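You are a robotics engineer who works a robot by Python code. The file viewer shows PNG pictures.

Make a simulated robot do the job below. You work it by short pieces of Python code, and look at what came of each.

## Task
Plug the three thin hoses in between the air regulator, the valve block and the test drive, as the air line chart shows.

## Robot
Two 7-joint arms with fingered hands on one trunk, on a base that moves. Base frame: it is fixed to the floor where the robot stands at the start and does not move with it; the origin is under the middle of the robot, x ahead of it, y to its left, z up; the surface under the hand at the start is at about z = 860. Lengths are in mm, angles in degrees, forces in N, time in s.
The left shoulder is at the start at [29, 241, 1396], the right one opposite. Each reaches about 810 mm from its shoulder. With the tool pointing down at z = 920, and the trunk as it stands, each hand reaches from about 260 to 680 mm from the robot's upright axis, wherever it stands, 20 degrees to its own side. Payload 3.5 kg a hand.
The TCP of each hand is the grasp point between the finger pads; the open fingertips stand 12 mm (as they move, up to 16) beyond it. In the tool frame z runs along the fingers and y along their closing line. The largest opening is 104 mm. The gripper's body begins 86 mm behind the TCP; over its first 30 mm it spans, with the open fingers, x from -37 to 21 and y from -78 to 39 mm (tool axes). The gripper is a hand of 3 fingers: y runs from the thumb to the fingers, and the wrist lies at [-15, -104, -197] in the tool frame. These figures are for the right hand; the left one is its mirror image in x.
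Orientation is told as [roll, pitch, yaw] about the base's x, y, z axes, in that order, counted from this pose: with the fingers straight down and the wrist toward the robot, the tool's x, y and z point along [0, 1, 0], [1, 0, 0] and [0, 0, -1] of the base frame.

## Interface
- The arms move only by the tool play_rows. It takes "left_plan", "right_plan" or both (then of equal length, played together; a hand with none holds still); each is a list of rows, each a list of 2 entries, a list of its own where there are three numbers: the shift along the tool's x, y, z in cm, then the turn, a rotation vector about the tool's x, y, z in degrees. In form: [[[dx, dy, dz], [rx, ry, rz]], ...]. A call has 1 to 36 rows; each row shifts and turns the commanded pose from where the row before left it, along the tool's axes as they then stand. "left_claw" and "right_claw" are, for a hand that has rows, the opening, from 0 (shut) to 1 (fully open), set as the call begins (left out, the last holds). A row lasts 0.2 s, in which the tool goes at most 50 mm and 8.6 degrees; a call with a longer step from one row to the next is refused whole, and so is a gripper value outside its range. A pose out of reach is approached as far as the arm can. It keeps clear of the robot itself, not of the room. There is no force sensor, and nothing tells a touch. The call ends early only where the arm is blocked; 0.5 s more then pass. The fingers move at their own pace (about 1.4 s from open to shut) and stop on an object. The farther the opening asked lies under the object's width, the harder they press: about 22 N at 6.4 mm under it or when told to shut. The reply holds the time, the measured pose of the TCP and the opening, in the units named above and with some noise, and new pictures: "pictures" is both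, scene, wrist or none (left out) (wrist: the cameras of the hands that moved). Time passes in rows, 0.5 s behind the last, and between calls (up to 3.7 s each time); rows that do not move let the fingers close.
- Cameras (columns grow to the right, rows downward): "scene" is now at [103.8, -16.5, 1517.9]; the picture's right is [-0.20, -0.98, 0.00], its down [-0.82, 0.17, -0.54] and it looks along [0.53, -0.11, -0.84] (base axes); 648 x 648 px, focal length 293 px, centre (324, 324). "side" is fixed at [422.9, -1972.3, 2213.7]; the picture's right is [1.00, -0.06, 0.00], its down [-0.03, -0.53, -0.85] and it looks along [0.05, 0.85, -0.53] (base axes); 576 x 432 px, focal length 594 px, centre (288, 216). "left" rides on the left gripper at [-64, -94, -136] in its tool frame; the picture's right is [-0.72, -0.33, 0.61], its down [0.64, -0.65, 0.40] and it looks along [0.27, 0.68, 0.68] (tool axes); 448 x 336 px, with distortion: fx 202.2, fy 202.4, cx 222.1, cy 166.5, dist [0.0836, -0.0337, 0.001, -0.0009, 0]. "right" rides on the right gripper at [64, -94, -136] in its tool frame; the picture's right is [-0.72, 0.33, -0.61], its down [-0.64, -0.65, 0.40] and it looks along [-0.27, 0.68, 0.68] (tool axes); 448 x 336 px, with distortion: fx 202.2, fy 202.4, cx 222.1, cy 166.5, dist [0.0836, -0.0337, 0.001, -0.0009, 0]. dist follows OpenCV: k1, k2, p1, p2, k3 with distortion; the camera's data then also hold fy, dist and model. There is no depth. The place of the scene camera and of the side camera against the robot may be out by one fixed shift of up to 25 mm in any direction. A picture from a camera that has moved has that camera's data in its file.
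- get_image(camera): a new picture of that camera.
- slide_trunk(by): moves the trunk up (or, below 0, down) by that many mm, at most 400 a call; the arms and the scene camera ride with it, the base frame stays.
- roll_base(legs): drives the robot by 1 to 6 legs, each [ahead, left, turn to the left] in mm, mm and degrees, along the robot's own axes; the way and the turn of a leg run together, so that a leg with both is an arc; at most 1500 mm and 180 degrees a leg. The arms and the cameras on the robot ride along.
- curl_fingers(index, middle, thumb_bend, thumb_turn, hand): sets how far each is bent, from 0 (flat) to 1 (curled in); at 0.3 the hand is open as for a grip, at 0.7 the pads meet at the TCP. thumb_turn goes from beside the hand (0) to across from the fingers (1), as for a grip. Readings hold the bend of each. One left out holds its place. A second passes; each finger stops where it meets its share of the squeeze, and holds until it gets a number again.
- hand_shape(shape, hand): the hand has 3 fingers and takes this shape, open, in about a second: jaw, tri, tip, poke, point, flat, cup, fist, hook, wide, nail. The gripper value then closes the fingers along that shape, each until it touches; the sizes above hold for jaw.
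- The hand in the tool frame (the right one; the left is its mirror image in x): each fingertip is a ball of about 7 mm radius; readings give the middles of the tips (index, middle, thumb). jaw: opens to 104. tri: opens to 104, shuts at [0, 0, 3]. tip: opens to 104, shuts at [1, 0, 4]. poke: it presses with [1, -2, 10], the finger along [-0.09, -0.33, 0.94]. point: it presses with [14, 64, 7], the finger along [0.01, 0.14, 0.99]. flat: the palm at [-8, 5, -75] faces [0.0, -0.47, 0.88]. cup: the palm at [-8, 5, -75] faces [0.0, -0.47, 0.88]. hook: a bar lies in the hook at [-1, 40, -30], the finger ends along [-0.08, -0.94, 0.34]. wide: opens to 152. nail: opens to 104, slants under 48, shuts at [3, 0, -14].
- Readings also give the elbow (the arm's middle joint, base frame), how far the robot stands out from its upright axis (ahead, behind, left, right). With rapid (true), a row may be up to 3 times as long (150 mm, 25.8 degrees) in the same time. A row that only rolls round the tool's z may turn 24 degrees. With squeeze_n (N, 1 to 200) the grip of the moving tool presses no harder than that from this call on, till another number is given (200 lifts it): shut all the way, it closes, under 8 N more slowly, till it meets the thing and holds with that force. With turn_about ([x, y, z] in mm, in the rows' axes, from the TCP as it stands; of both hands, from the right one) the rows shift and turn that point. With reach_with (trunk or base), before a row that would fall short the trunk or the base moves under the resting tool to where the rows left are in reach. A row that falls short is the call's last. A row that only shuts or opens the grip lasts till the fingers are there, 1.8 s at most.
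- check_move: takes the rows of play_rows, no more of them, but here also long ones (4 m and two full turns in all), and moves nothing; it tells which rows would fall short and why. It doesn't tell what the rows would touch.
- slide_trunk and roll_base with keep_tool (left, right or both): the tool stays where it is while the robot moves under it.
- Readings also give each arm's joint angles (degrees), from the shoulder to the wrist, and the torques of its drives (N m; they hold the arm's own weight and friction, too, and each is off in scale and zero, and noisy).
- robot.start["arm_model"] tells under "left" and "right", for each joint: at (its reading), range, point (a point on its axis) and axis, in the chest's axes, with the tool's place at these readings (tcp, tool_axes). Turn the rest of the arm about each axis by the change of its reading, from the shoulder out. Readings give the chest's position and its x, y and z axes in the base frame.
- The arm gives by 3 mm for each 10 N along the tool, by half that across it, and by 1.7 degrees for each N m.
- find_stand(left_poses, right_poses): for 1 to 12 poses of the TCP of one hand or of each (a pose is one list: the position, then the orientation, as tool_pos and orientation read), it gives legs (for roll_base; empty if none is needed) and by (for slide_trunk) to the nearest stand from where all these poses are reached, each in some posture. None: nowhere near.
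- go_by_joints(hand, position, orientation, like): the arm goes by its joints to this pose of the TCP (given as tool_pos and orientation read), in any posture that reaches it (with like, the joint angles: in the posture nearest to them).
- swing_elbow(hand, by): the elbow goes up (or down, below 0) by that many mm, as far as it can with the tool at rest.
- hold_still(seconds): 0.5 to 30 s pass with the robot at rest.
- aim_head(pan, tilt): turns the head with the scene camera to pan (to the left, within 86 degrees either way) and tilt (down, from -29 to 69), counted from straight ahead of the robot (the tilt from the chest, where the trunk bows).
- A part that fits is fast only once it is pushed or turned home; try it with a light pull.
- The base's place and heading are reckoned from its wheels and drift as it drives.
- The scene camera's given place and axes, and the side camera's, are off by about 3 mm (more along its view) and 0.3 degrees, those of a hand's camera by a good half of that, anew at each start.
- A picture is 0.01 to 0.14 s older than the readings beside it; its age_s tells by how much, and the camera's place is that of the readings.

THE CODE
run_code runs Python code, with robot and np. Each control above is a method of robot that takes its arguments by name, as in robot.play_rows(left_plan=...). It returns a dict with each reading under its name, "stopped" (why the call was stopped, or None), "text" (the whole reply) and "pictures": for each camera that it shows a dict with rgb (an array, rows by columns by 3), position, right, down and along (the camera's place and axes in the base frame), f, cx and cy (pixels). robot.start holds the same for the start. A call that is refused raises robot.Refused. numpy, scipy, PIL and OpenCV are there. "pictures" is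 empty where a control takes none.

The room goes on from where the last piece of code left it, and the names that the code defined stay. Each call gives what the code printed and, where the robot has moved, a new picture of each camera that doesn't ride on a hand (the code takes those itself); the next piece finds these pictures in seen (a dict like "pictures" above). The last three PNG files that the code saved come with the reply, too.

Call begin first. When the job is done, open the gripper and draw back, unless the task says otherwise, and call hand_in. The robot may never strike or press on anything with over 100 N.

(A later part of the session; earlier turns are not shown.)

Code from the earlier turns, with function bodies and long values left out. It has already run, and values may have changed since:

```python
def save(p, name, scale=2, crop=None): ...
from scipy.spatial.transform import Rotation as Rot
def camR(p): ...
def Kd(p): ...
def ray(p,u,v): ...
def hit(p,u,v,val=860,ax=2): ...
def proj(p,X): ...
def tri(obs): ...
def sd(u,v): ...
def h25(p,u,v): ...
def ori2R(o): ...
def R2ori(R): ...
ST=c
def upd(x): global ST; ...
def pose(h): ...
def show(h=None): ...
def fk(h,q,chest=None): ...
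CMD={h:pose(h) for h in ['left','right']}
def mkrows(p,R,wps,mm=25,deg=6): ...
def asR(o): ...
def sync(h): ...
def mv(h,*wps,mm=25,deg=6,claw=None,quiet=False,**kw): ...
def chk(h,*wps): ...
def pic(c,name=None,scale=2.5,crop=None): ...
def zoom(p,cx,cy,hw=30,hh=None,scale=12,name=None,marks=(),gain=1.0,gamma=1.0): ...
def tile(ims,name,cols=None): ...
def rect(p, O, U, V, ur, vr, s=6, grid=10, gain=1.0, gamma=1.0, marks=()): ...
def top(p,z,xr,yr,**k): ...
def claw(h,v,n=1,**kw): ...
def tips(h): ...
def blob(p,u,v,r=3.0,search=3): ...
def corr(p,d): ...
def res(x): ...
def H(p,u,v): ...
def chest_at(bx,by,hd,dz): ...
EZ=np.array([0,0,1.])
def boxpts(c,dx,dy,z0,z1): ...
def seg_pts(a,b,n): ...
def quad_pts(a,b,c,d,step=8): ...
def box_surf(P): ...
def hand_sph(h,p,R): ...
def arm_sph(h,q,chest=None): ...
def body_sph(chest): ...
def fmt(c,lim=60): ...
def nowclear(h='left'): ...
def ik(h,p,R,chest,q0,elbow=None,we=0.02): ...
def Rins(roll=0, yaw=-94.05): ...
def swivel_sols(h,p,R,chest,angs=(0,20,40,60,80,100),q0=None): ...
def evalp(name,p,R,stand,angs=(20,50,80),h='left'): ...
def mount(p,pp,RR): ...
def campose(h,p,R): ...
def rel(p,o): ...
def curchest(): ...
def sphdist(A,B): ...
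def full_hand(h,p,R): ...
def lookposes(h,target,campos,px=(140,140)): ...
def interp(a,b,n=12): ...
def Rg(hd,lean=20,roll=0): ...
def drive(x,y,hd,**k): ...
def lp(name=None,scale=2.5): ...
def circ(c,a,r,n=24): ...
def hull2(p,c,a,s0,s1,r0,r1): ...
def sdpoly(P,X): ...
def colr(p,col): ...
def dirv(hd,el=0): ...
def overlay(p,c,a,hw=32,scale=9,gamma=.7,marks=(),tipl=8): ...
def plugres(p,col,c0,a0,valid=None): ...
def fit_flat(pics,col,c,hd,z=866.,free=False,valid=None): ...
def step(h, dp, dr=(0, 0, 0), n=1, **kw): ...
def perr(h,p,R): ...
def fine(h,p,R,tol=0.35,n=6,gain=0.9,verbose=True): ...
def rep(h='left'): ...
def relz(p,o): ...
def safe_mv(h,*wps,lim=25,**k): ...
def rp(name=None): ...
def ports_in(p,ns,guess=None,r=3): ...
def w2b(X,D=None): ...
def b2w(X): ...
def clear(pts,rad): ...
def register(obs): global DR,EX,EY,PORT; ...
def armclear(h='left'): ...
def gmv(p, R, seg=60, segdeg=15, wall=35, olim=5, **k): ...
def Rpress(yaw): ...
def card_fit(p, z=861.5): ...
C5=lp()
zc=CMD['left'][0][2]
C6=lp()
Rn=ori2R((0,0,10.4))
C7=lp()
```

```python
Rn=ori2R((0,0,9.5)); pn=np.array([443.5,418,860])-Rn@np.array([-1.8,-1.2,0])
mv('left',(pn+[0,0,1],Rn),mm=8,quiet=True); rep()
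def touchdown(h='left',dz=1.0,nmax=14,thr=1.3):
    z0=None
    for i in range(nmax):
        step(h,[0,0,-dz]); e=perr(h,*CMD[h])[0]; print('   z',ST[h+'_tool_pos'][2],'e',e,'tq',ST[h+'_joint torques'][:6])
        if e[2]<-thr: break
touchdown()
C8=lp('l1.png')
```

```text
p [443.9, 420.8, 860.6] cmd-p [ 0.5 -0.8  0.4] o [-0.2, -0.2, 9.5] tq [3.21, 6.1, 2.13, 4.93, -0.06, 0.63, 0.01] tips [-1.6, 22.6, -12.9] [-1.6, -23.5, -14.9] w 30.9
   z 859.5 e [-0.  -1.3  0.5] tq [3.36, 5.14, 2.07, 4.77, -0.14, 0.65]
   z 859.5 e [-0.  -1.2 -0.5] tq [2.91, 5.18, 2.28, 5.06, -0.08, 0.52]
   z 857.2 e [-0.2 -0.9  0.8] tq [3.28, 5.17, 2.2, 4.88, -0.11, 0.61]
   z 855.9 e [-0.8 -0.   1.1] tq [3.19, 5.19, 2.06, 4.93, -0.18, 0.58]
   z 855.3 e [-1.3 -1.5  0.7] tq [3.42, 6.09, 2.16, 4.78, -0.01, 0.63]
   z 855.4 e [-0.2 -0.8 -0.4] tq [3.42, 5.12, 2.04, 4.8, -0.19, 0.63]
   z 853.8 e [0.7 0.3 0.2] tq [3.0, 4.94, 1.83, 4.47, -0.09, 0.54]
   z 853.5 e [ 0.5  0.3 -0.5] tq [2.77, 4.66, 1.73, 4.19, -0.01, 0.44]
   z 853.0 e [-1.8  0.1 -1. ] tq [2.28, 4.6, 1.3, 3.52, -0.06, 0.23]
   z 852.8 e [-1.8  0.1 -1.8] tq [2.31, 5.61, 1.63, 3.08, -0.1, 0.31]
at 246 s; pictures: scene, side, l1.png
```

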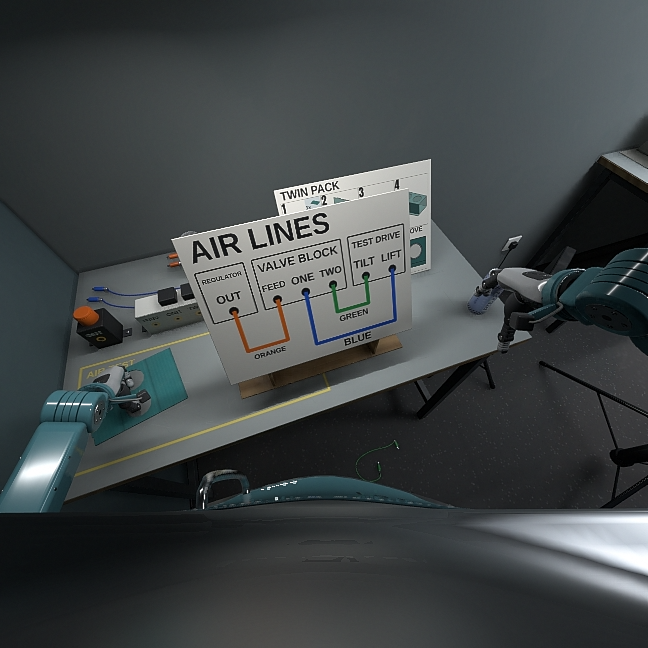

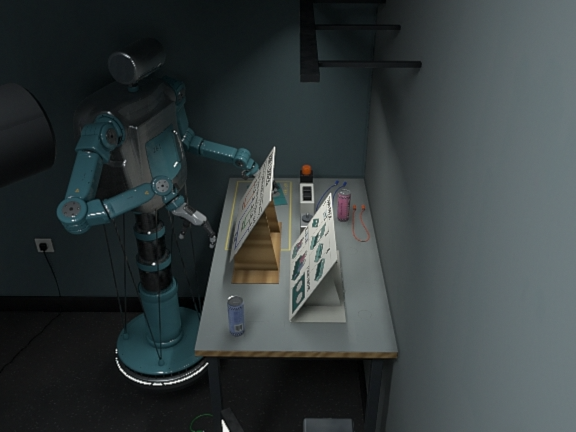

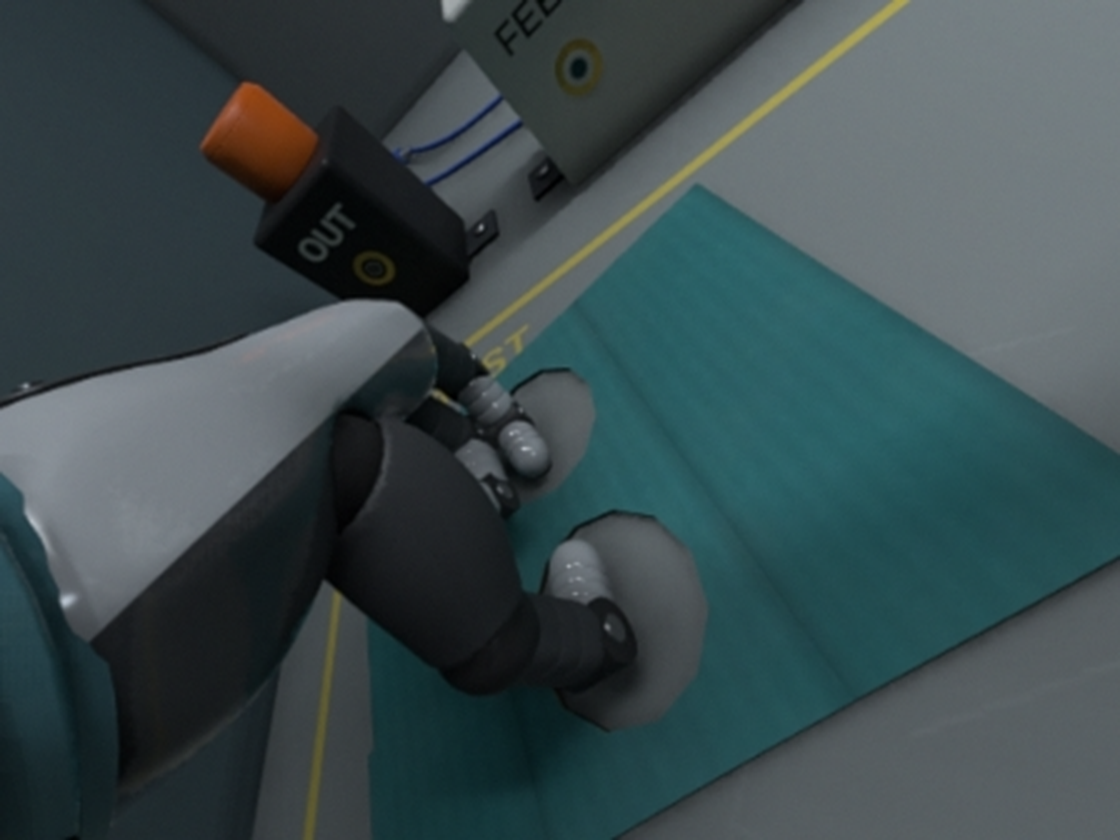

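```python
step('left',[0,0,0.7]); rep()
claw('left',0.0,squeeze_n=5); rep(); upd(robot.hold_still(seconds=1)); rep()
C9=lp()
step('left',[0,0,8]); rep(); step('left',[0,0,8]); rep()
C10=lp('l1.png'); tile([zoom(p,222,205,40,scale=8) for p in (C9,C10)],'t.png')
```

```text
p [446.2, 419.9, 852.8] cmd-p [-1.8  0.1 -1.1] o [-0.2, -0.2, 9.4] tq [1.92, 5.59, 1.89, 3.74, -0.19, 0.19, -0.03] tips [-1.9, 22.0, -13.7] [-1.4, -23.9, -14.6] w 31.5
  p [446.3, 420.2, 852.7] cmd-p [-1.9 -0.2 -1. ] o [-0.2, -0.5, 9.5] tq [1.26, 4.23, 1.25, 3.52, 0.1, 0.05, -0.03] tips [-2.9, 15.9, -14.4] [-1.9, -18.0, -15.3] w 22.1
  p [446.0, 420.1, 853.3] cmd-p [-1.6 -0.1 -1.6] o [-0.2, -0.5, 9.5] tq [2.05, 5.22, 1.07, 3.21, 0.07, 0.09, -0.05] tips [-2.3, 14.9, -13.3] [-2.7, -16.0, -14.5] w 13.8
  p [444.7, 419.9, 858.4] cmd-p [-0.3  0.1  1.3] o [-0.1, -0.2, 9.4] tq [2.98, 6.19, 2.29, 4.98, -0.11, 0.6, 0.02] tips [-2.9, 13.1, -12.5] [-2.7, -16.0, -14.5] w 13.4
  p [444.3, 421.5, 866.6] cmd-p [ 0.1 -1.5  1.1] o [-0.1, -0.2, 9.4] tq [2.61, 6.15, 2.42, 5.16, -0.06, 0.5, 0.03] tips [-2.9, 13.1, -12.5] [-2.5, -15.3, -14.6] w 13.8
at 249 s; pictures: scene, side, l1.png, t.png
```

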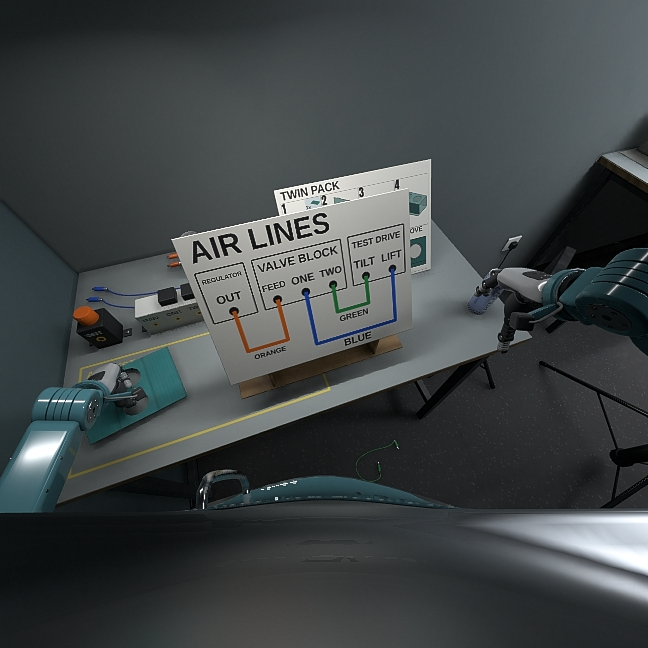

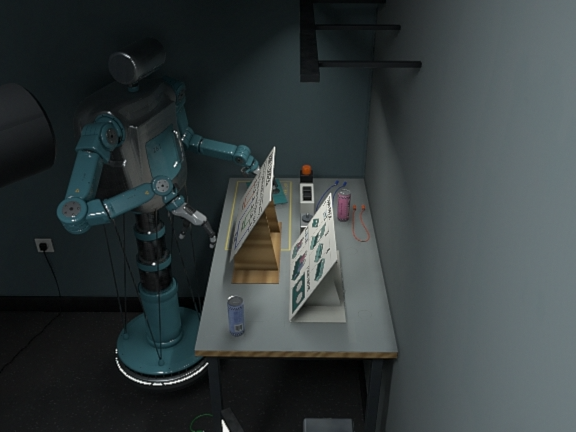

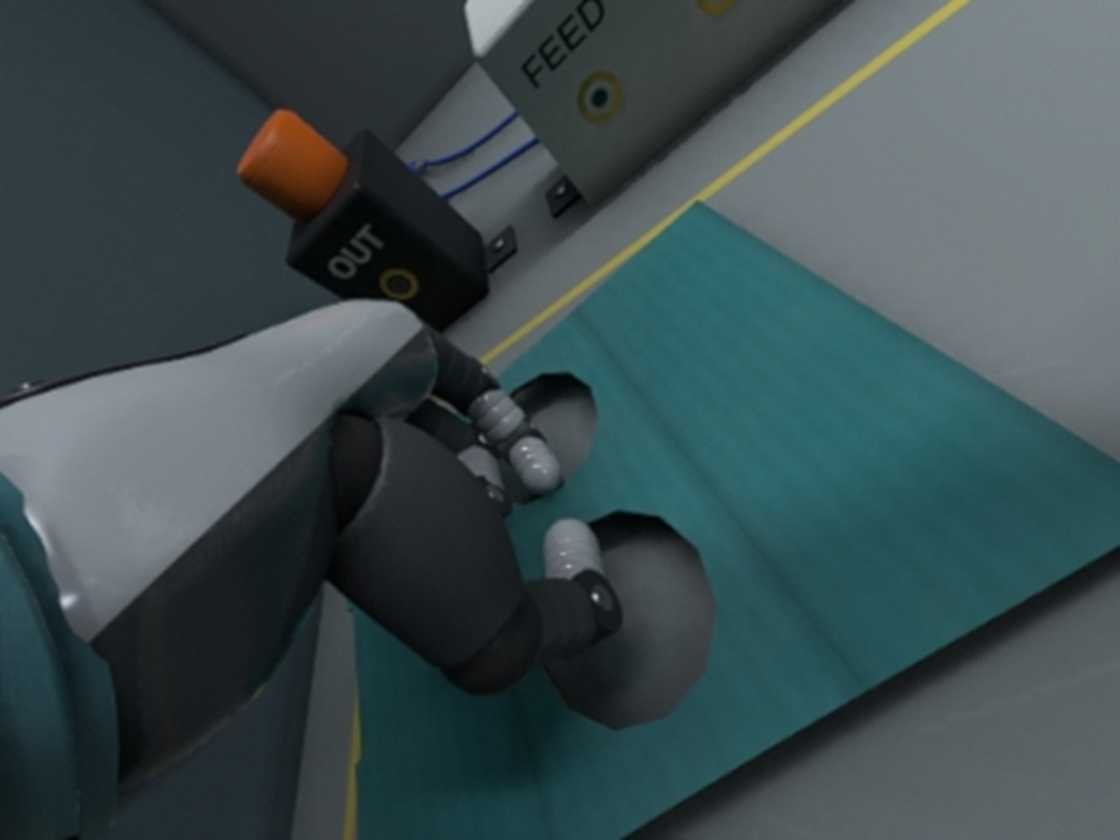

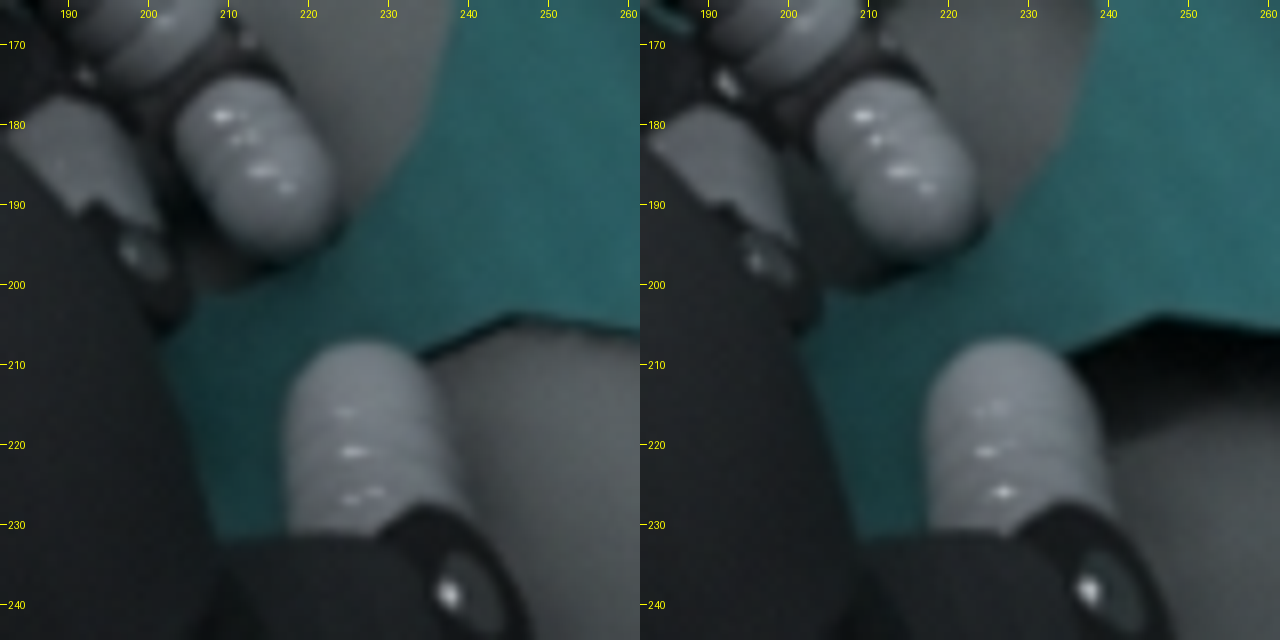

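```python
gmv((420,405,862),(0,0,45),mm=12,deg=4)
gmv((390,395,862),(0,0,86.8),mm=12,deg=4); tips('left')
C11=lp('l1.png')
print(w2b((268,400,860)))
top(seen['scene'] if 0 else pic('scene'),861,(200,560),(200,580),s=2.5,grid=20,gamma=.8).save('t.png')
```

```text
at [420.1, 405.2, 862.3] [-0.3, -0.1, 44.7] q [-9.5, 9.6, 9.1, 97.2, -22.2, -69.8, 65.9] elb [65.6, 406.2, 1100.1] arm {} hand path {'table': 20}
at [391.0, 394.9, 861.8] [-0.2, 0.2, 86.9] q [-0.5, 11.9, -1.0, 89.8, -23.1, -99.5, 107.6] elb [111.9, 392.8, 1096.5] arm {} hand path {'table': 20}
left nail 11.2 [0.75, 0.99, 0.5, 1.0] [[-4.0, 8.7, -15.1], [8.7, -3.4, -55.7], [-2.5, -12.8, -15.7]]
[258.8 411.  860. ]
at 256 s; pictures: scene, side, l1.png, t.png
```

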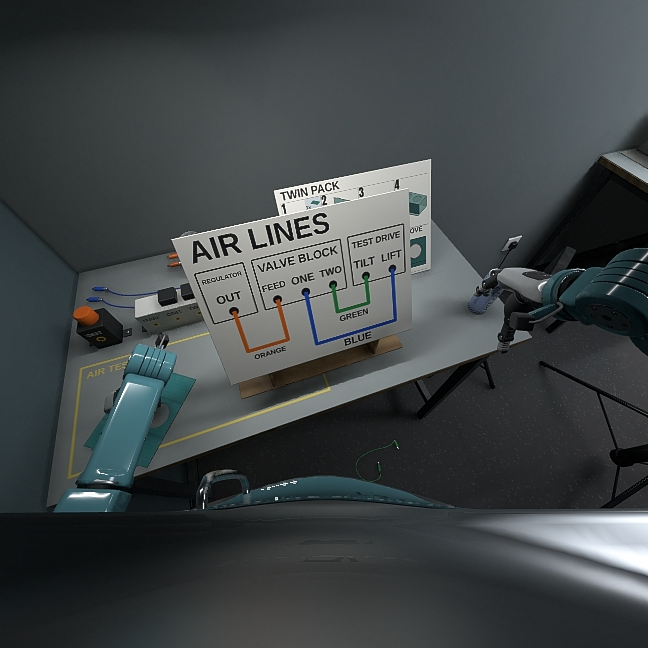

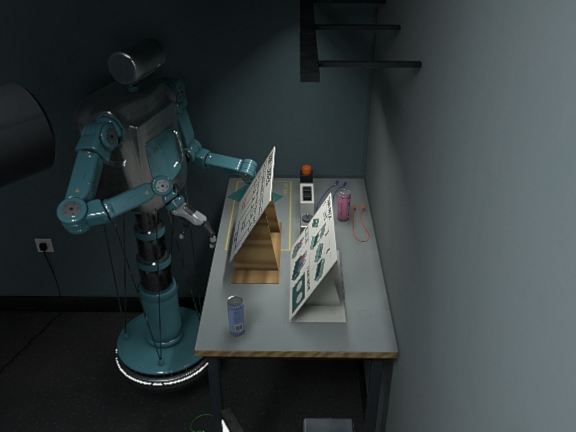

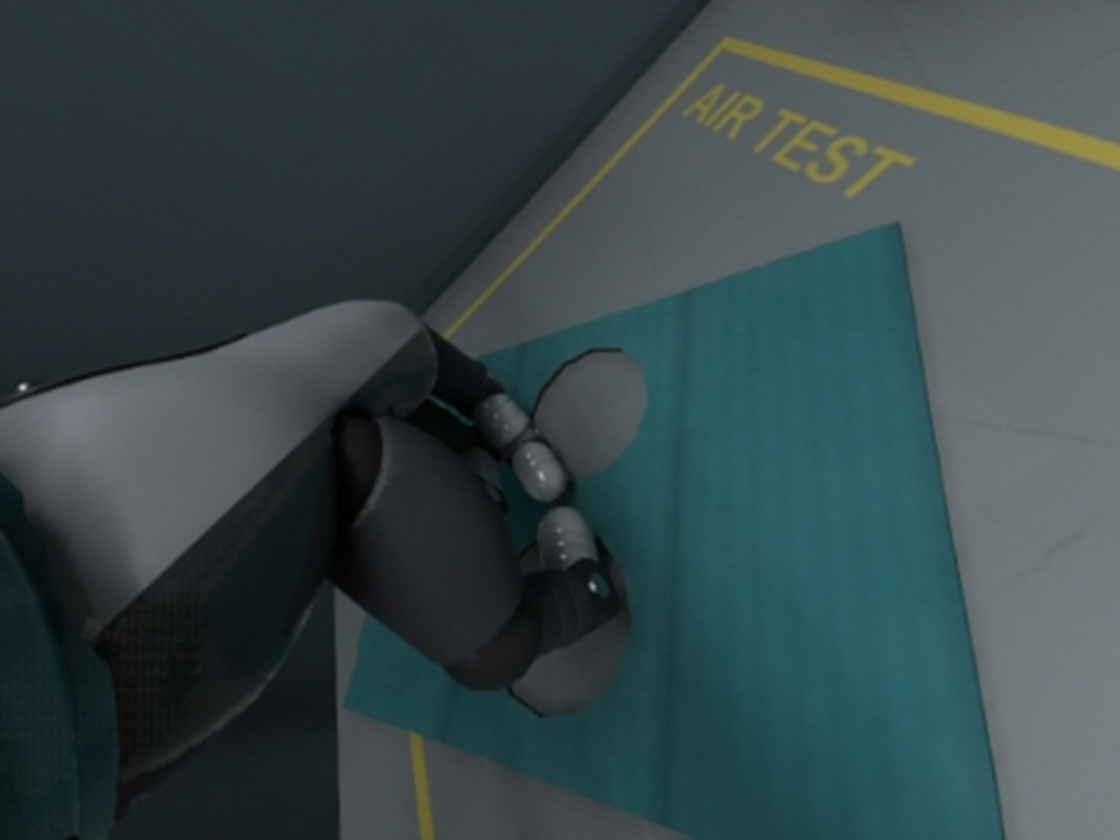

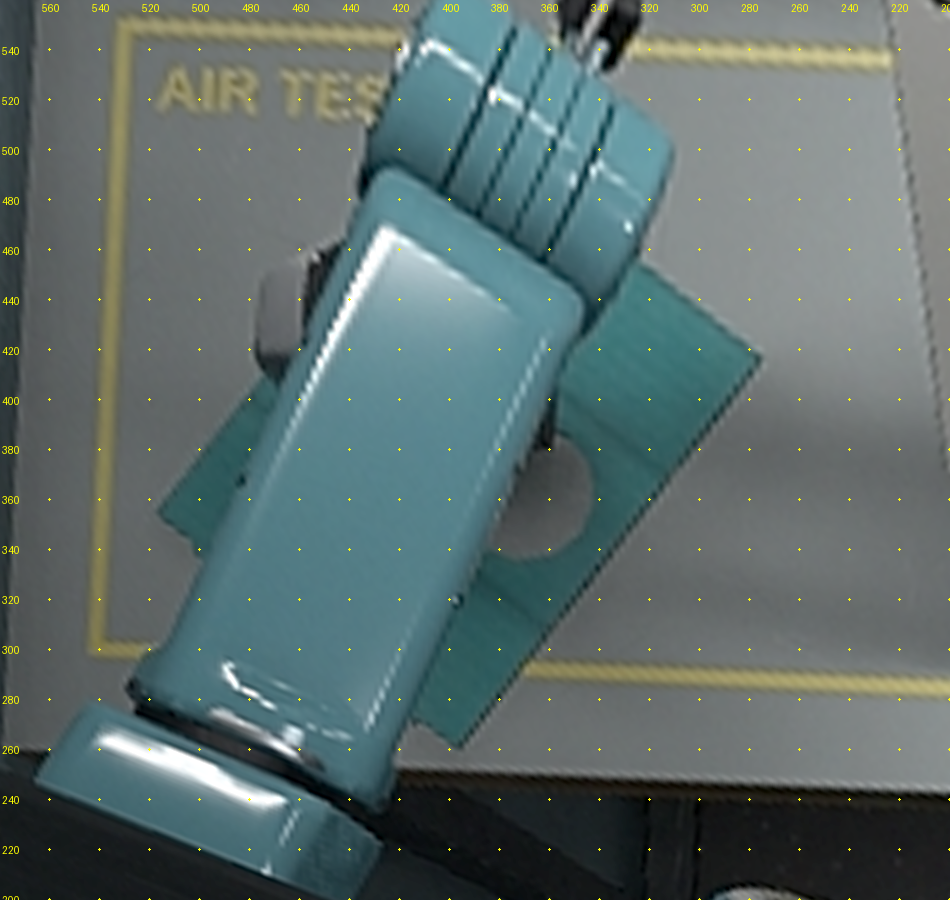

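```python
step('left',[0,0,25],n=2); claw('left',0.3)
gmv((395,405,890),(0,0,52))
C12=lp(); top(C12,861,(280,520),(280,540),s=4,grid=20,gamma=.8).save('t.png')
```

```text
at [395.9, 404.9, 891.4] [0.0, -0.1, 52.0] q [-12.5, 25.0, -5.3, 105.7, -14.3, -85.8, 87.2] elb [81.8, 471.2, 1125.0] arm {} hand path {}
at 261 s; pictures: scene, side, t.png
```

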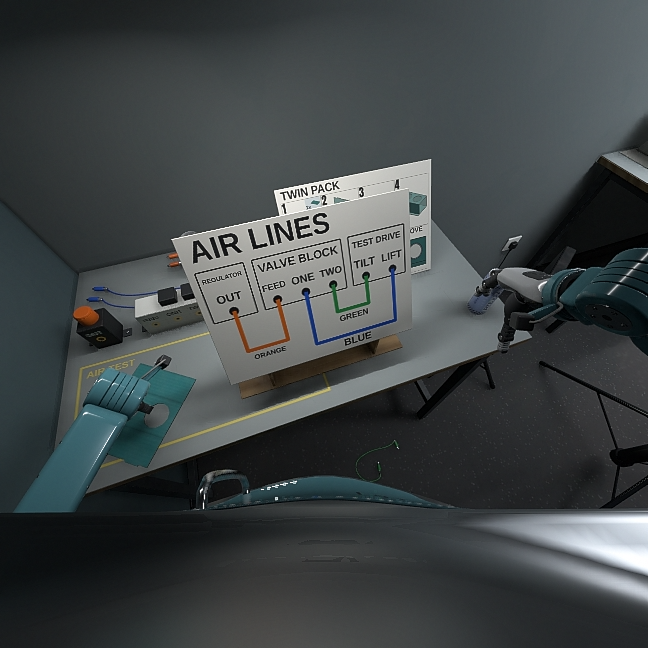

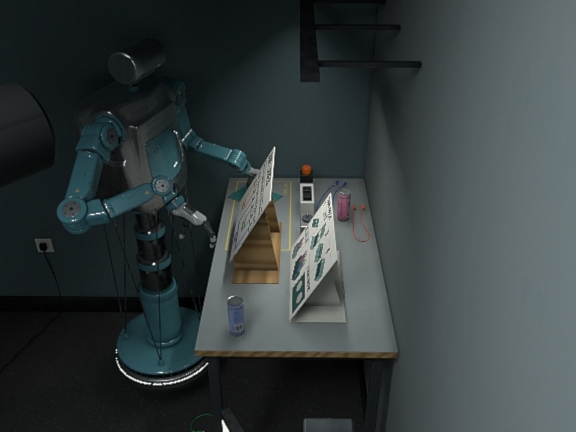

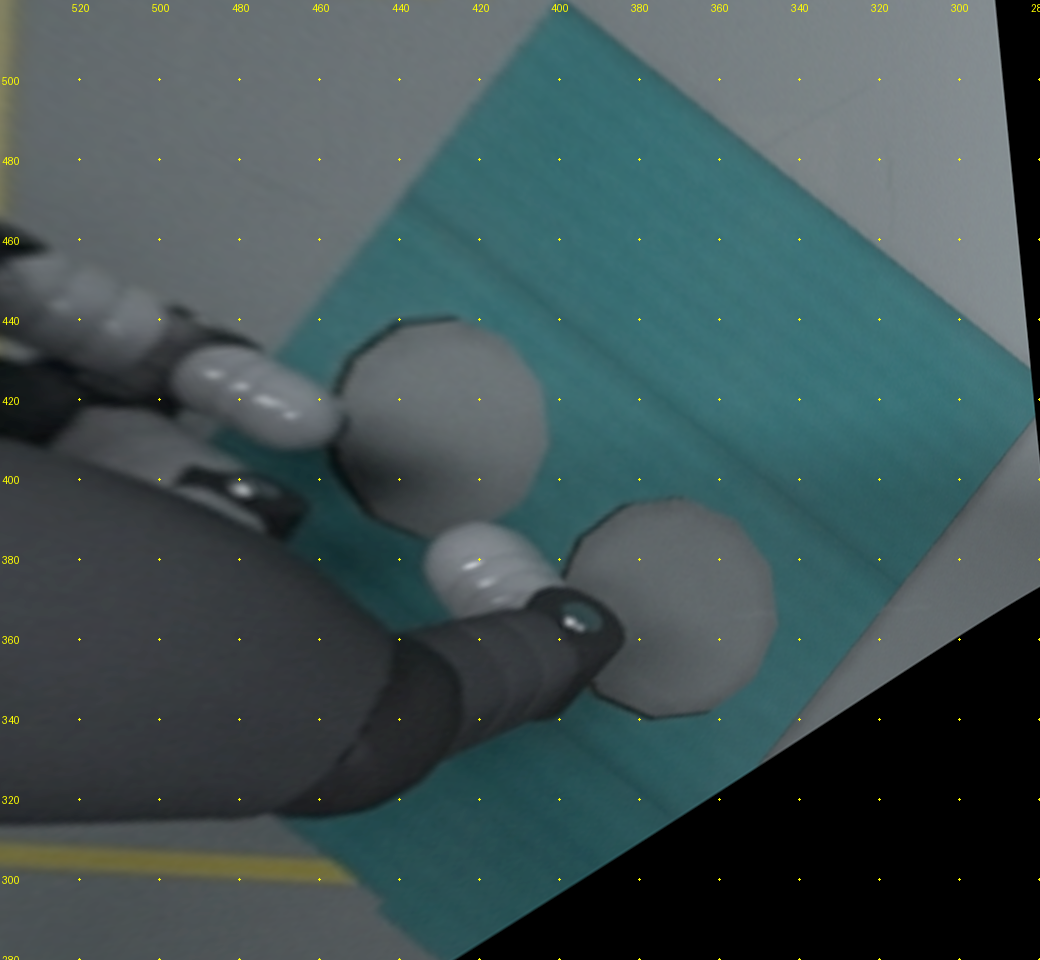

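```python
def card_move(c,hd,c2,hd2,lift=3.5):
    Rn=ori2R((0,0,hd)); off=np.array([-2.2,-1.2,0]); pn=np.array([c[0],c[1],857.])-Rn@off
    mv('left',(pn+[0,0,8],Rn),(pn,Rn),mm=8,quiet=True)
    e=perr('left',pn,Rn)[0]; step('left',[e[0],e[1],-2.5]); 
    for i in range(6):
        step('left',[0,0,-1]); e=perr('left',*CMD['left'])[0]
        if e[2]<-0.9 and ST['left_tool_pos'][2]<854.5: break
    rep()
    claw('left',0.0,squeeze_n=5,n=3); rep()
    R2=ori2R((0,0,hd2)); z=853.5+lift; p0=CMD['left'][0].copy(); p0[2]=z
    p2=np.array([c2[0],c2[1],z])-R2@off; p3=p2.copy(); p3[2]=854
    mv('left',(p0,Rn),(p2,R2),(p3,R2),mm=12,deg=5,quiet=True); rep()
    claw('left',0.3,n=2); step('left',[0,0,30],n=2); sync('left')
card_move((390.5,401.5),51.7,(318,385),86.8)
C13=lp(); top(C13,861,(200,440),(260,520),s=4,grid=20,gamma=.8).save('t.png'); nowclear()
```

```text
p [390.5, 404.4, 854.0] cmd-p [-1.2 -1.  -1.5] o [0.0, -0.1, 51.5] tq [3.22, 3.54, 1.34, 4.47, -0.42, 0.23, 0.04] tips [-1.9, 23.7, -14.5] [-2.4, -22.6, -15.1] w 31.3
  p [390.4, 404.1, 854.4] cmd-p [-1.1 -0.7 -1.9] o [0.0, -0.1, 51.5] tq [2.54, 3.97, 1.59, 4.17, -0.35, 0.0, 0.0] tips [-3.9, 12.4, -13.0] [-2.9, -16.1, -15.4] w 12.3
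  p [317.1, 386.7, 853.7] cmd-p [-1.2 -0.4  0.3] o [-0.4, 0.2, 86.8] tq [2.82, 1.64, 0.29, 4.61, -0.55, -0.12, -0.01] tips [-3.9, 12.4, -13.0] [-3.3, -15.8, -14.0] w 12.1
 clear arm {} hand {'table': 41}
at 270 s; pictures: scene, side, t.png
```

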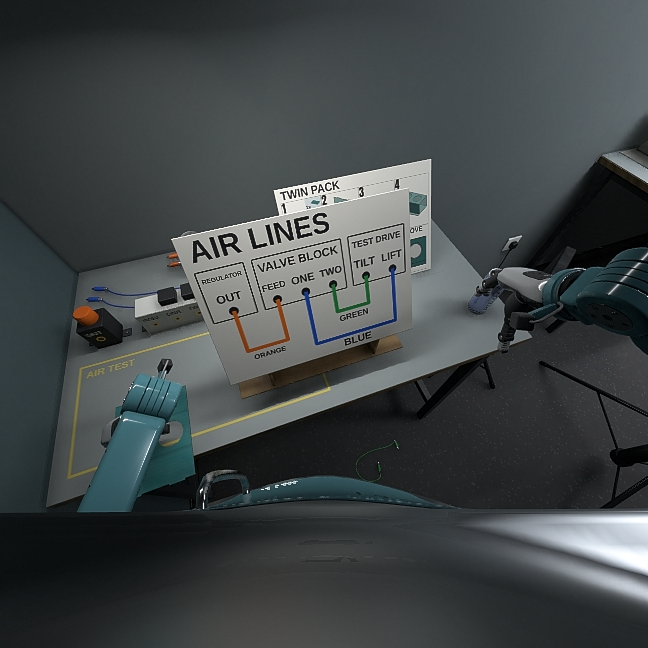

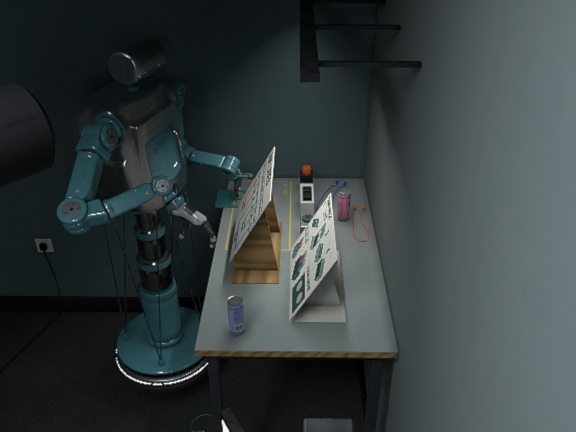

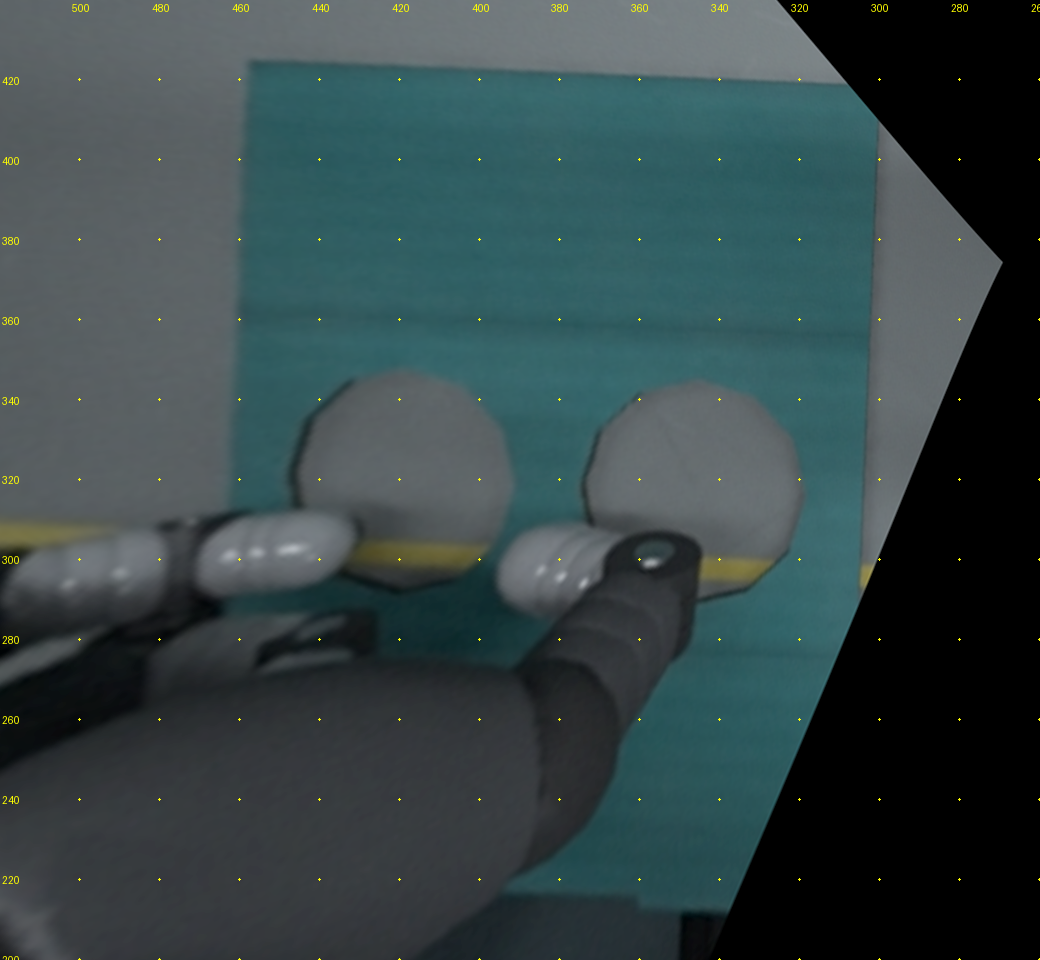

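```python
card_move((318.5,382.5),88,(304,383),88)
gmv((330,400,960),(0,0,45))
C14=lp('l1.png'); top(C14,861,(170,430),(260,520),s=4,grid=20,gamma=.8).save('t.png')
Rpu=lambda hd,dip=0: np.column_stack([dirv(hd-90),-EZ,dirv(hd)])@Rot.from_euler('x',-dip,degrees=True).as_matrix()
print(np.linalg.det(Rpu(35.5)))
for stand in [(-330,0,0,-150),(-330,-50,10,-150),(-300,-100,20,-100)]:
    ch=chest_at(*stand)
    for q0 in ([0,10,0,80,90,0,90],[0,10,0,80,-90,0,-90],[0,10,0,80,10,-20,160],[0,10,0,80,-10,-20,-160]):
        q,e,el=ik('left',np.array([222,322,861.]),Rpu(35.5),ch,np.array(q0,float)); print(stand,q.round(),round(e,1),el.round(),fmt(clear(*arm_sph('left',q,ch))))
```

```text
p [315.4, 384.0, 852.8] cmd-p [ 0.5 -0.9 -1.3] o [0.1, -0.4, 88.0] tq [2.34, 1.17, 0.22, 4.21, -0.29, 0.17, 0.04] tips [-1.5, 23.2, -14.0] [-1.4, -24.0, -15.0] w 32.4
  p [315.5, 384.2, 852.9] cmd-p [ 0.4 -1.1 -1.4] o [0.0, -0.3, 88.0] tq [2.35, 1.19, -0.1, 4.15, -0.04, 0.02, 0.02] tips [-2.7, 12.3, -14.0] [-2.1, -15.9, -15.2] w 13.7
  p [302.5, 383.5, 854.6] cmd-p [-0.7  0.8 -0.6] o [0.1, -0.3, 87.9] tq [2.07, 1.45, 0.31, 4.67, -0.54, -0.11, 0.05] tips [-3.4, 11.8, -13.4] [-2.3, -16.0, -14.5] w 11.5
HALT {'lwall': -1}
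left [328.9, 400.1, 960.7] [0.2, 0.2, 45.1] w 32.5 q [-26.8, 32.5, -4.3, 130.7, -11.0, -95.1, 87.0] elb [40.2, 527.2, 1155.2]
 base [-44.2, 132.1, -21.9] chest [-38.3, 127.4, 1394.4] [0.9273, -0.3734, -0.0255] out [474.0, 240.0, 472.0, 575.0] t 281.5
Traceback (most recent call last):
  File "code53", line 3, in <module>
    gmv((330,400,960),(0,0,45))
    ~~~^^^^^^^^^^^^^^^^^^^^^^^^
  File "code41", line 34, in gmv
    if x['stopped'] or np.linalg.norm(pose('left')[0]-q[0])>8 or min(c.values())<5: print('HALT',fmt(c)); show('left'); raise RuntimeError('halt')
                                                                                                                        ^^^^^^^^^^^^^^^^^^^^^^^^^^
RuntimeError: halt
at 282 s; pictures: scene, side
```

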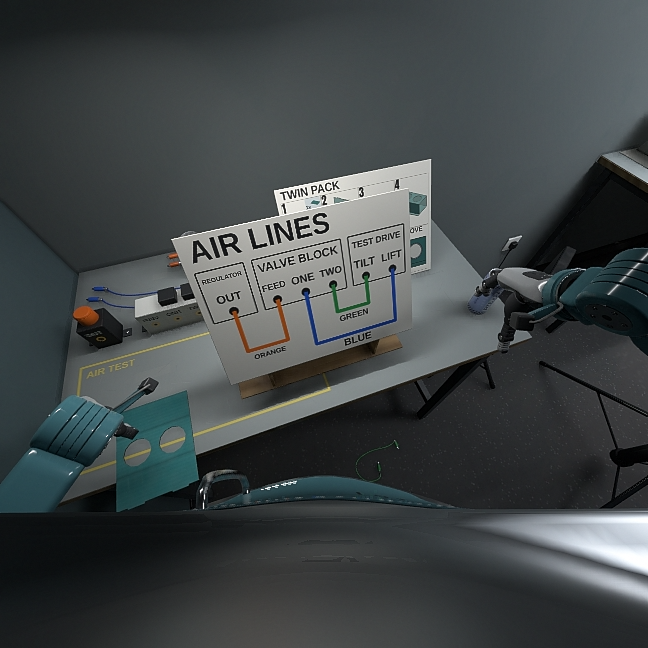

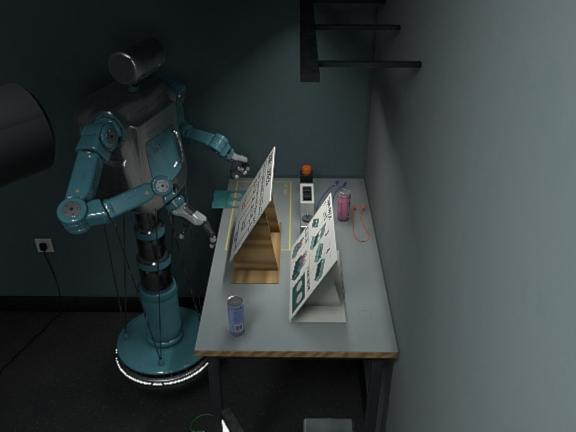

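```python
print(ST['left_joint torques'])
upd(robot.swing_elbow(hand='left',by=-45)); sync('left'); show('left'); nowclear(); print(ST['left_joint torques'])
C14=lp('l1.png'); top(C14,861,(170,430),(260,520),s=4,grid=20,gamma=.8).save('t.png')
gmv.__defaults__=(35,8,65,5)
Rpu=lambda hd,dip=0: np.column_stack([dirv(hd-90),-EZ,dirv(hd)])@Rot.from_euler('x',-dip,degrees=True).as_matrix()
print(np.linalg.det(Rpu(35.5)),Rpu(0,20)[:,2])
for stand in [(-330,0,0,-150),(-300,-100,20,-100)]:
    ch=chest_at(*stand)
    for q0 in ([0,10,0,80,90,0,90],[0,10,0,80,-90,0,-90],[0,10,0,80,10,-20,160],[0,10,0,80,-10,-20,-160]):
        q,e,el=ik('left',np.array([222,322,861.]),Rpu(35.5),ch,np.array(q0,float)); print(stand,q.round(),round(e,1),el.round(),fmt(clear(*arm_sph('left',q,ch))))
```

```text
[1.21, 3.99, 2.13, 4.74, -0.43, 0.04, 0.0]
left [329.2, 400.4, 960.8] [0.1, 0.3, 45.2] w 32.5 q [-25.7, 8.1, 8.9, 130.7, -21.6, -87.7, 62.0] elb [-17.8, 428.3, 1115.7]
 base [-44.2, 132.1, -21.9] chest [-38.1, 127.8, 1394.3] [0.9273, -0.3734, -0.0255] out [474.0, 240.0, 451.0, 575.0] t 282.8
 clear arm {} hand {}
[-0.03, 2.52, 0.38, 5.22, -0.47, 0.39, 0.06]
1.0 [ 0.9  0.  -0.3]
(-330, 0, 0, -150) [ 13.  -8.  -0.  91. 138.  56.  44.] 0.0 [-209.  200.  953.] {}
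(-330, 0, 0, -150) [  13.   -8.   -0.   91.  -42.  -56. -136.] 0.0 [-209.  200.  953.] {}
(-330, 0, 0, -150) [ 15. -23.  28.  97. -16. -41. 172.] 49.9 [-208.  135.  970.] {}
(-330, 0, 0, -150) [  13.  -13.    5.   91.  -44.  -53. -141.] 0.0 [-209.  176.  958.] {}
(-300, -100, 20, -100) [ 26.  -7.  -8.  59. 142.  37.  45.] 0.0 [-198.  151. 1033.] {}
(-300, -100, 20, -100) [  26.   -7.   -8.   59.  -38.  -37. -135.] 0.0 [-198.  150. 1033.] {}
(-300, -100, 20, -100) [ 28. -23.  30.  62. -23. -23. 172.] 21.8 [-176.   89. 1051.] {}
(-300, -100, 20, -100) [  26.  -11.   -1.   59.  -41.  -35. -140.] 0.0 [-194.  135. 1035.] {}
at 283 s; pictures: scene, side, l1.png, t.png
```

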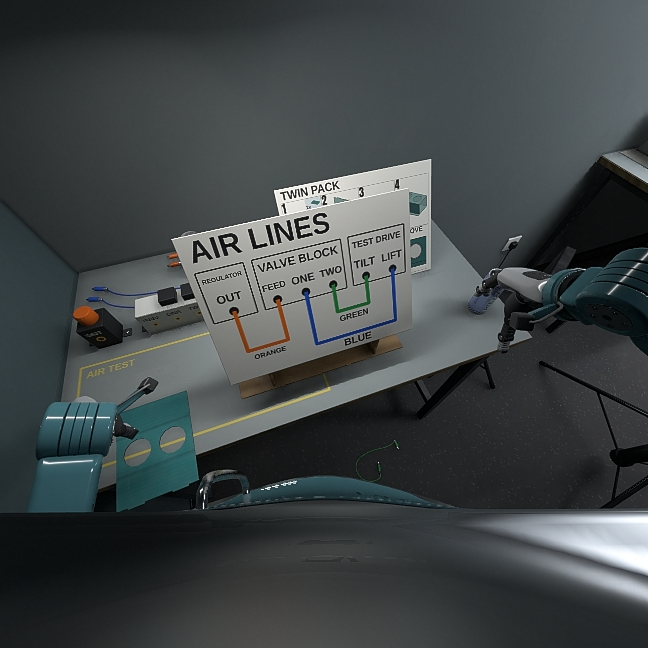

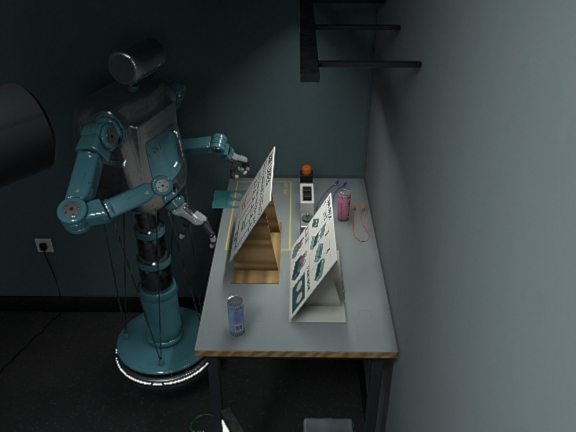

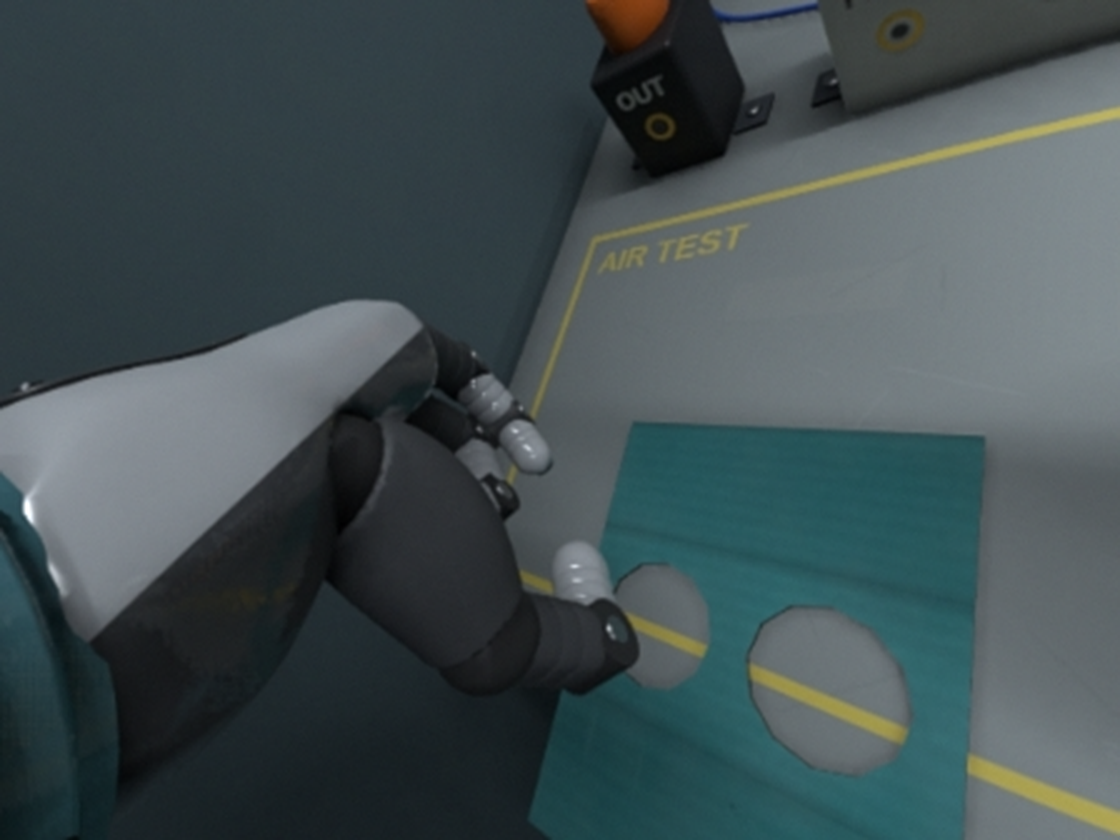

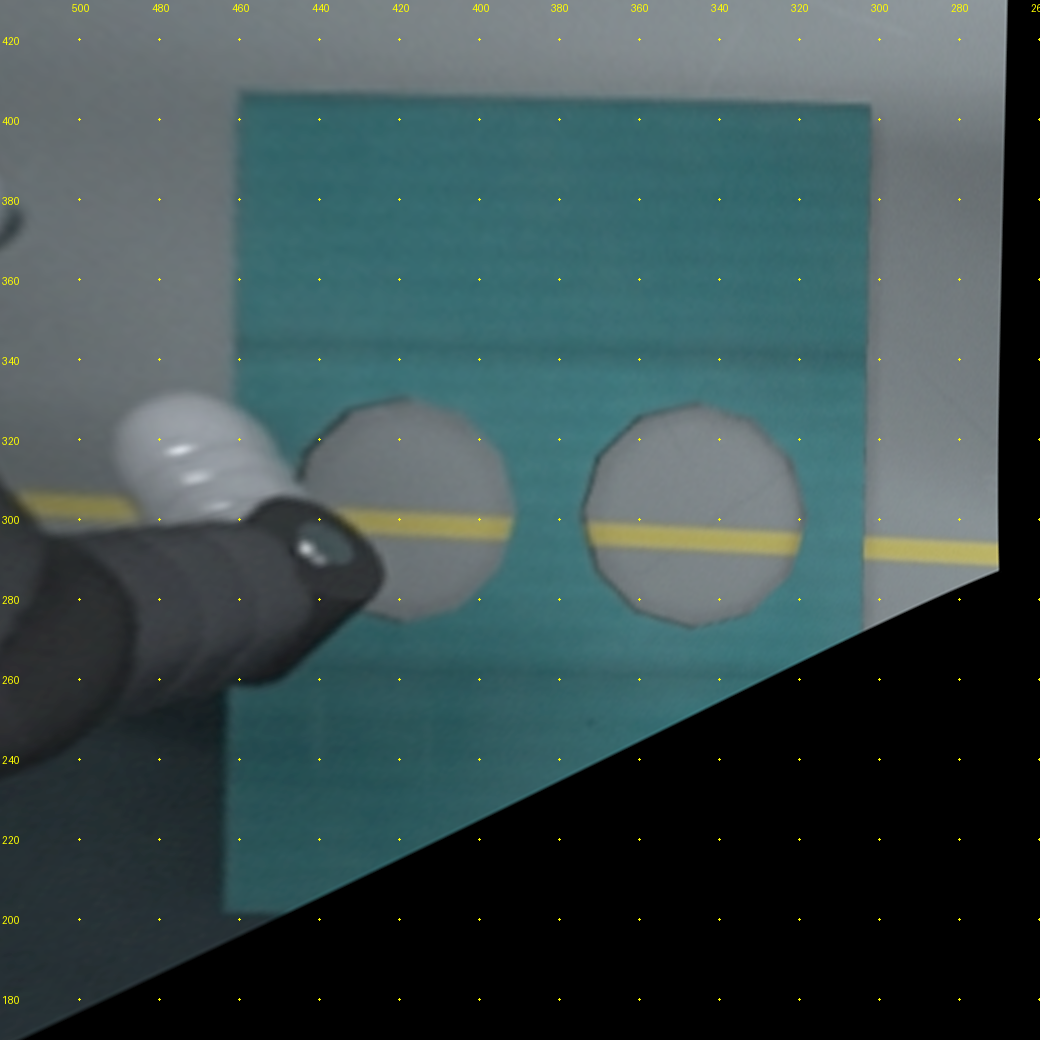

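```python
gmv((335,370,1020),(0,0,10))
upd(robot.hand_shape(shape='jaw',hand='left'))
drive(-380,-30,0); nowclear()
for stand in [(-250,-30,0,0),(-230,-50,15,30),(-260,-60,20,-30)]:
    ch=chest_at(*stand)
    for q0 in ([0,10,0,50,-150,-20,-30],[0,10,0,50,-100,-30,-80],[0,10,0,50,150,-20,30]):
        q,e,el=ik('left',np.array([218,322,861.]),Rpu(36.5),ch,np.array(q0,float)); print(stand,q.round(),round(e,1),el.round(),fmt(clear(*arm_sph('left',q,ch))))
chL=(np.array([172.8,0,906.8]),Rot.from_euler('y',np.arcsin(.4725)).as_matrix())
sh=chL[0]+chL[1]@np.array([19.8,240.5,0]); print(sh)
for hd in (0,30,60,90):
  for dip in (33,):
    R=Rpu(hd,dip); w=sh+np.array([0,0,-578.])+15*dirv(50); p=w-R@np.array([15,-104,-197.]); tip=p+R@np.array([0,0,236.])
    for q0 in ([25,5,0,20,-150,-30,0],[25,5,-40,20,-100,-30,0],[25,5,40,20,-150,-30,0]):
        q,e,el=ik('left',p,R,chL,np.array(q0,float)); print(hd,dip,p,tip,q.round(),round(e,1),el.round())
```

```text
elbow lowered 56 -> [-25.6, 449.3, 1127.8]
at [336.8, 366.9, 1018.7] [0.1, 0.0, 10.4] q [-30.4, 17.1, 13.4, 142.4, 0.9, -81.6, 35.6] elb [-14.1, 476.4, 1137.9] arm {'lwall': 50} hand path {}
left [-128.0, 330.4, 1017.8] [0.0, 0.0, 32.9] w 102.9 q [-30.5, 17.1, 13.3, 142.4, 0.8, -81.5, 35.6] elb [-491.6, 300.2, 1136.2]
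right [10.5, -328.0, 1099.0] [0.0, 0.1, 0.8] w 99.5 q [13.8, 60.6, -22.3, 131.3, 36.3, -77.4, 47.1] elb [-297.4, -531.7, 1248.4]
 base [-391.0, -35.8, 0.5] chest [-381.1, -33.4, 1396.4] [0.9996, 0.0117, -0.0248] out [474.0, 240.0, 419.0, 575.0] t 291.8
 clear arm {} hand {}
(-250, -30, 0, 0) [   4.   -3.    1.   66.  -60.  -35. -105.] 0.0 [-179.  195. 1096.] {}
(-250, -30, 0, 0) [   4.   -3.    1.   66.  -59.  -35. -105.] 0.0 [-179.  196. 1095.] {}
(-250, -30, 0, 0) [  6. -13.  18.  66. 113.  26.  65.] 0.0 [-173.  152. 1102.] {}
(-230, -50, 15, 30) [  23.  -20.   41.   37. -145.  -12.  -66.] 0.0 [-120.  138. 1165.] {}
(-230, -50, 15, 30) [ 18.  -9.  -0.  37. -87. -24. -85.] 0.0 [-142.  175. 1149.] {}
(-230, -50, 15, 30) [ 19.  -5. -13.  37. 104.  29.  97.] 0.0 [-144.  190. 1148.] {}
(-260, -60, 20, -30) [  21.  -15.    3.   48.  -66.  -25. -117.] 0.0 [-174.  148. 1098.] {}
(-260, -60, 20, -30) [  21.  -12.   -3.   48.  -62.  -28. -114.] 0.0 [-177.  159. 1096.] {}
(-260, -60, 20, -30) [ 21. -14.   2.  48. 114.  26.  63.] 0.0 [-175.  151. 1098.] {}
[190.3 240.5 897.4]
0 33 [308.5 267.  124.9] [506.4 267.   -3.6] [  17.    3.   -9.   27. -160.   -5.  -11.] 0.0 [157. 253. 596.]
0 33 [308.5 267.  124.9] [506.4 267.   -3.6] [  19.    9.  -36.   27. -102.  -11.  -42.] 0.0 [164. 270. 597.]
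0 33 [308.5 267.  124.9] [506.4 267.   -3.6] [  16.    3.   -7.   27. -164.   -5.   -8.] 0.0 [157. 252. 596.]
30 33 [286.4 319.3 124.9] [457.8 418.2  -3.6] [  17.   -4.   21.   27. -155.   -5.  -17.] 0.0 [159. 232. 596.]
30 33 [286.4 319.3 124.9] [457.8 418.2  -3.6] [ 18.   8. -33.  27. -73. -17. -44.] 0.0 [163. 268. 597.]
30 33 [286.4 319.3 124.9] [457.8 418.2  -3.6] [  17.   -4.   23.   27. -162.   -5.  -12.] 0.0 [160. 231. 596.]
60 33 [241.2 353.5 124.9] [340.2 524.9  -3.6] [  21.   -9.   50.   27. -143.   -6.  -28.] 0.0 [171. 217. 596.]
60 33 [241.2 353.5 124.9] [340.2 524.9  -3.6] [ 18.   7. -27.  27. -56. -23. -39.] 0.0 [161. 264. 597.]
60 33 [241.2 353.5 124.9] [340.2 524.9  -3.6] [  22.   -9.   54.   27. -158.   -5.  -17.] 0.0 [173. 215. 596.]
90 33 [184.9 360.6 124.9] [184.9 558.5  -3.6] [ 20.  -8.  45.  27. -87. -14. -50.] 0.0 [168. 219. 596.]
90 33 [184.9 360.6 124.9] [184.9 558.5  -3.6] [ 17.   5. -17.  27. -42. -27. -33.] 0.0 [158. 258. 597.]
90 33 [184.9 360.6 124.9] [184.9 558.5  -3.6] [  28.  -12.   84.   27. -151.   -6.  -24.] 0.0 [192. 208. 596.]
at 292 s; pictures: scene, side
```

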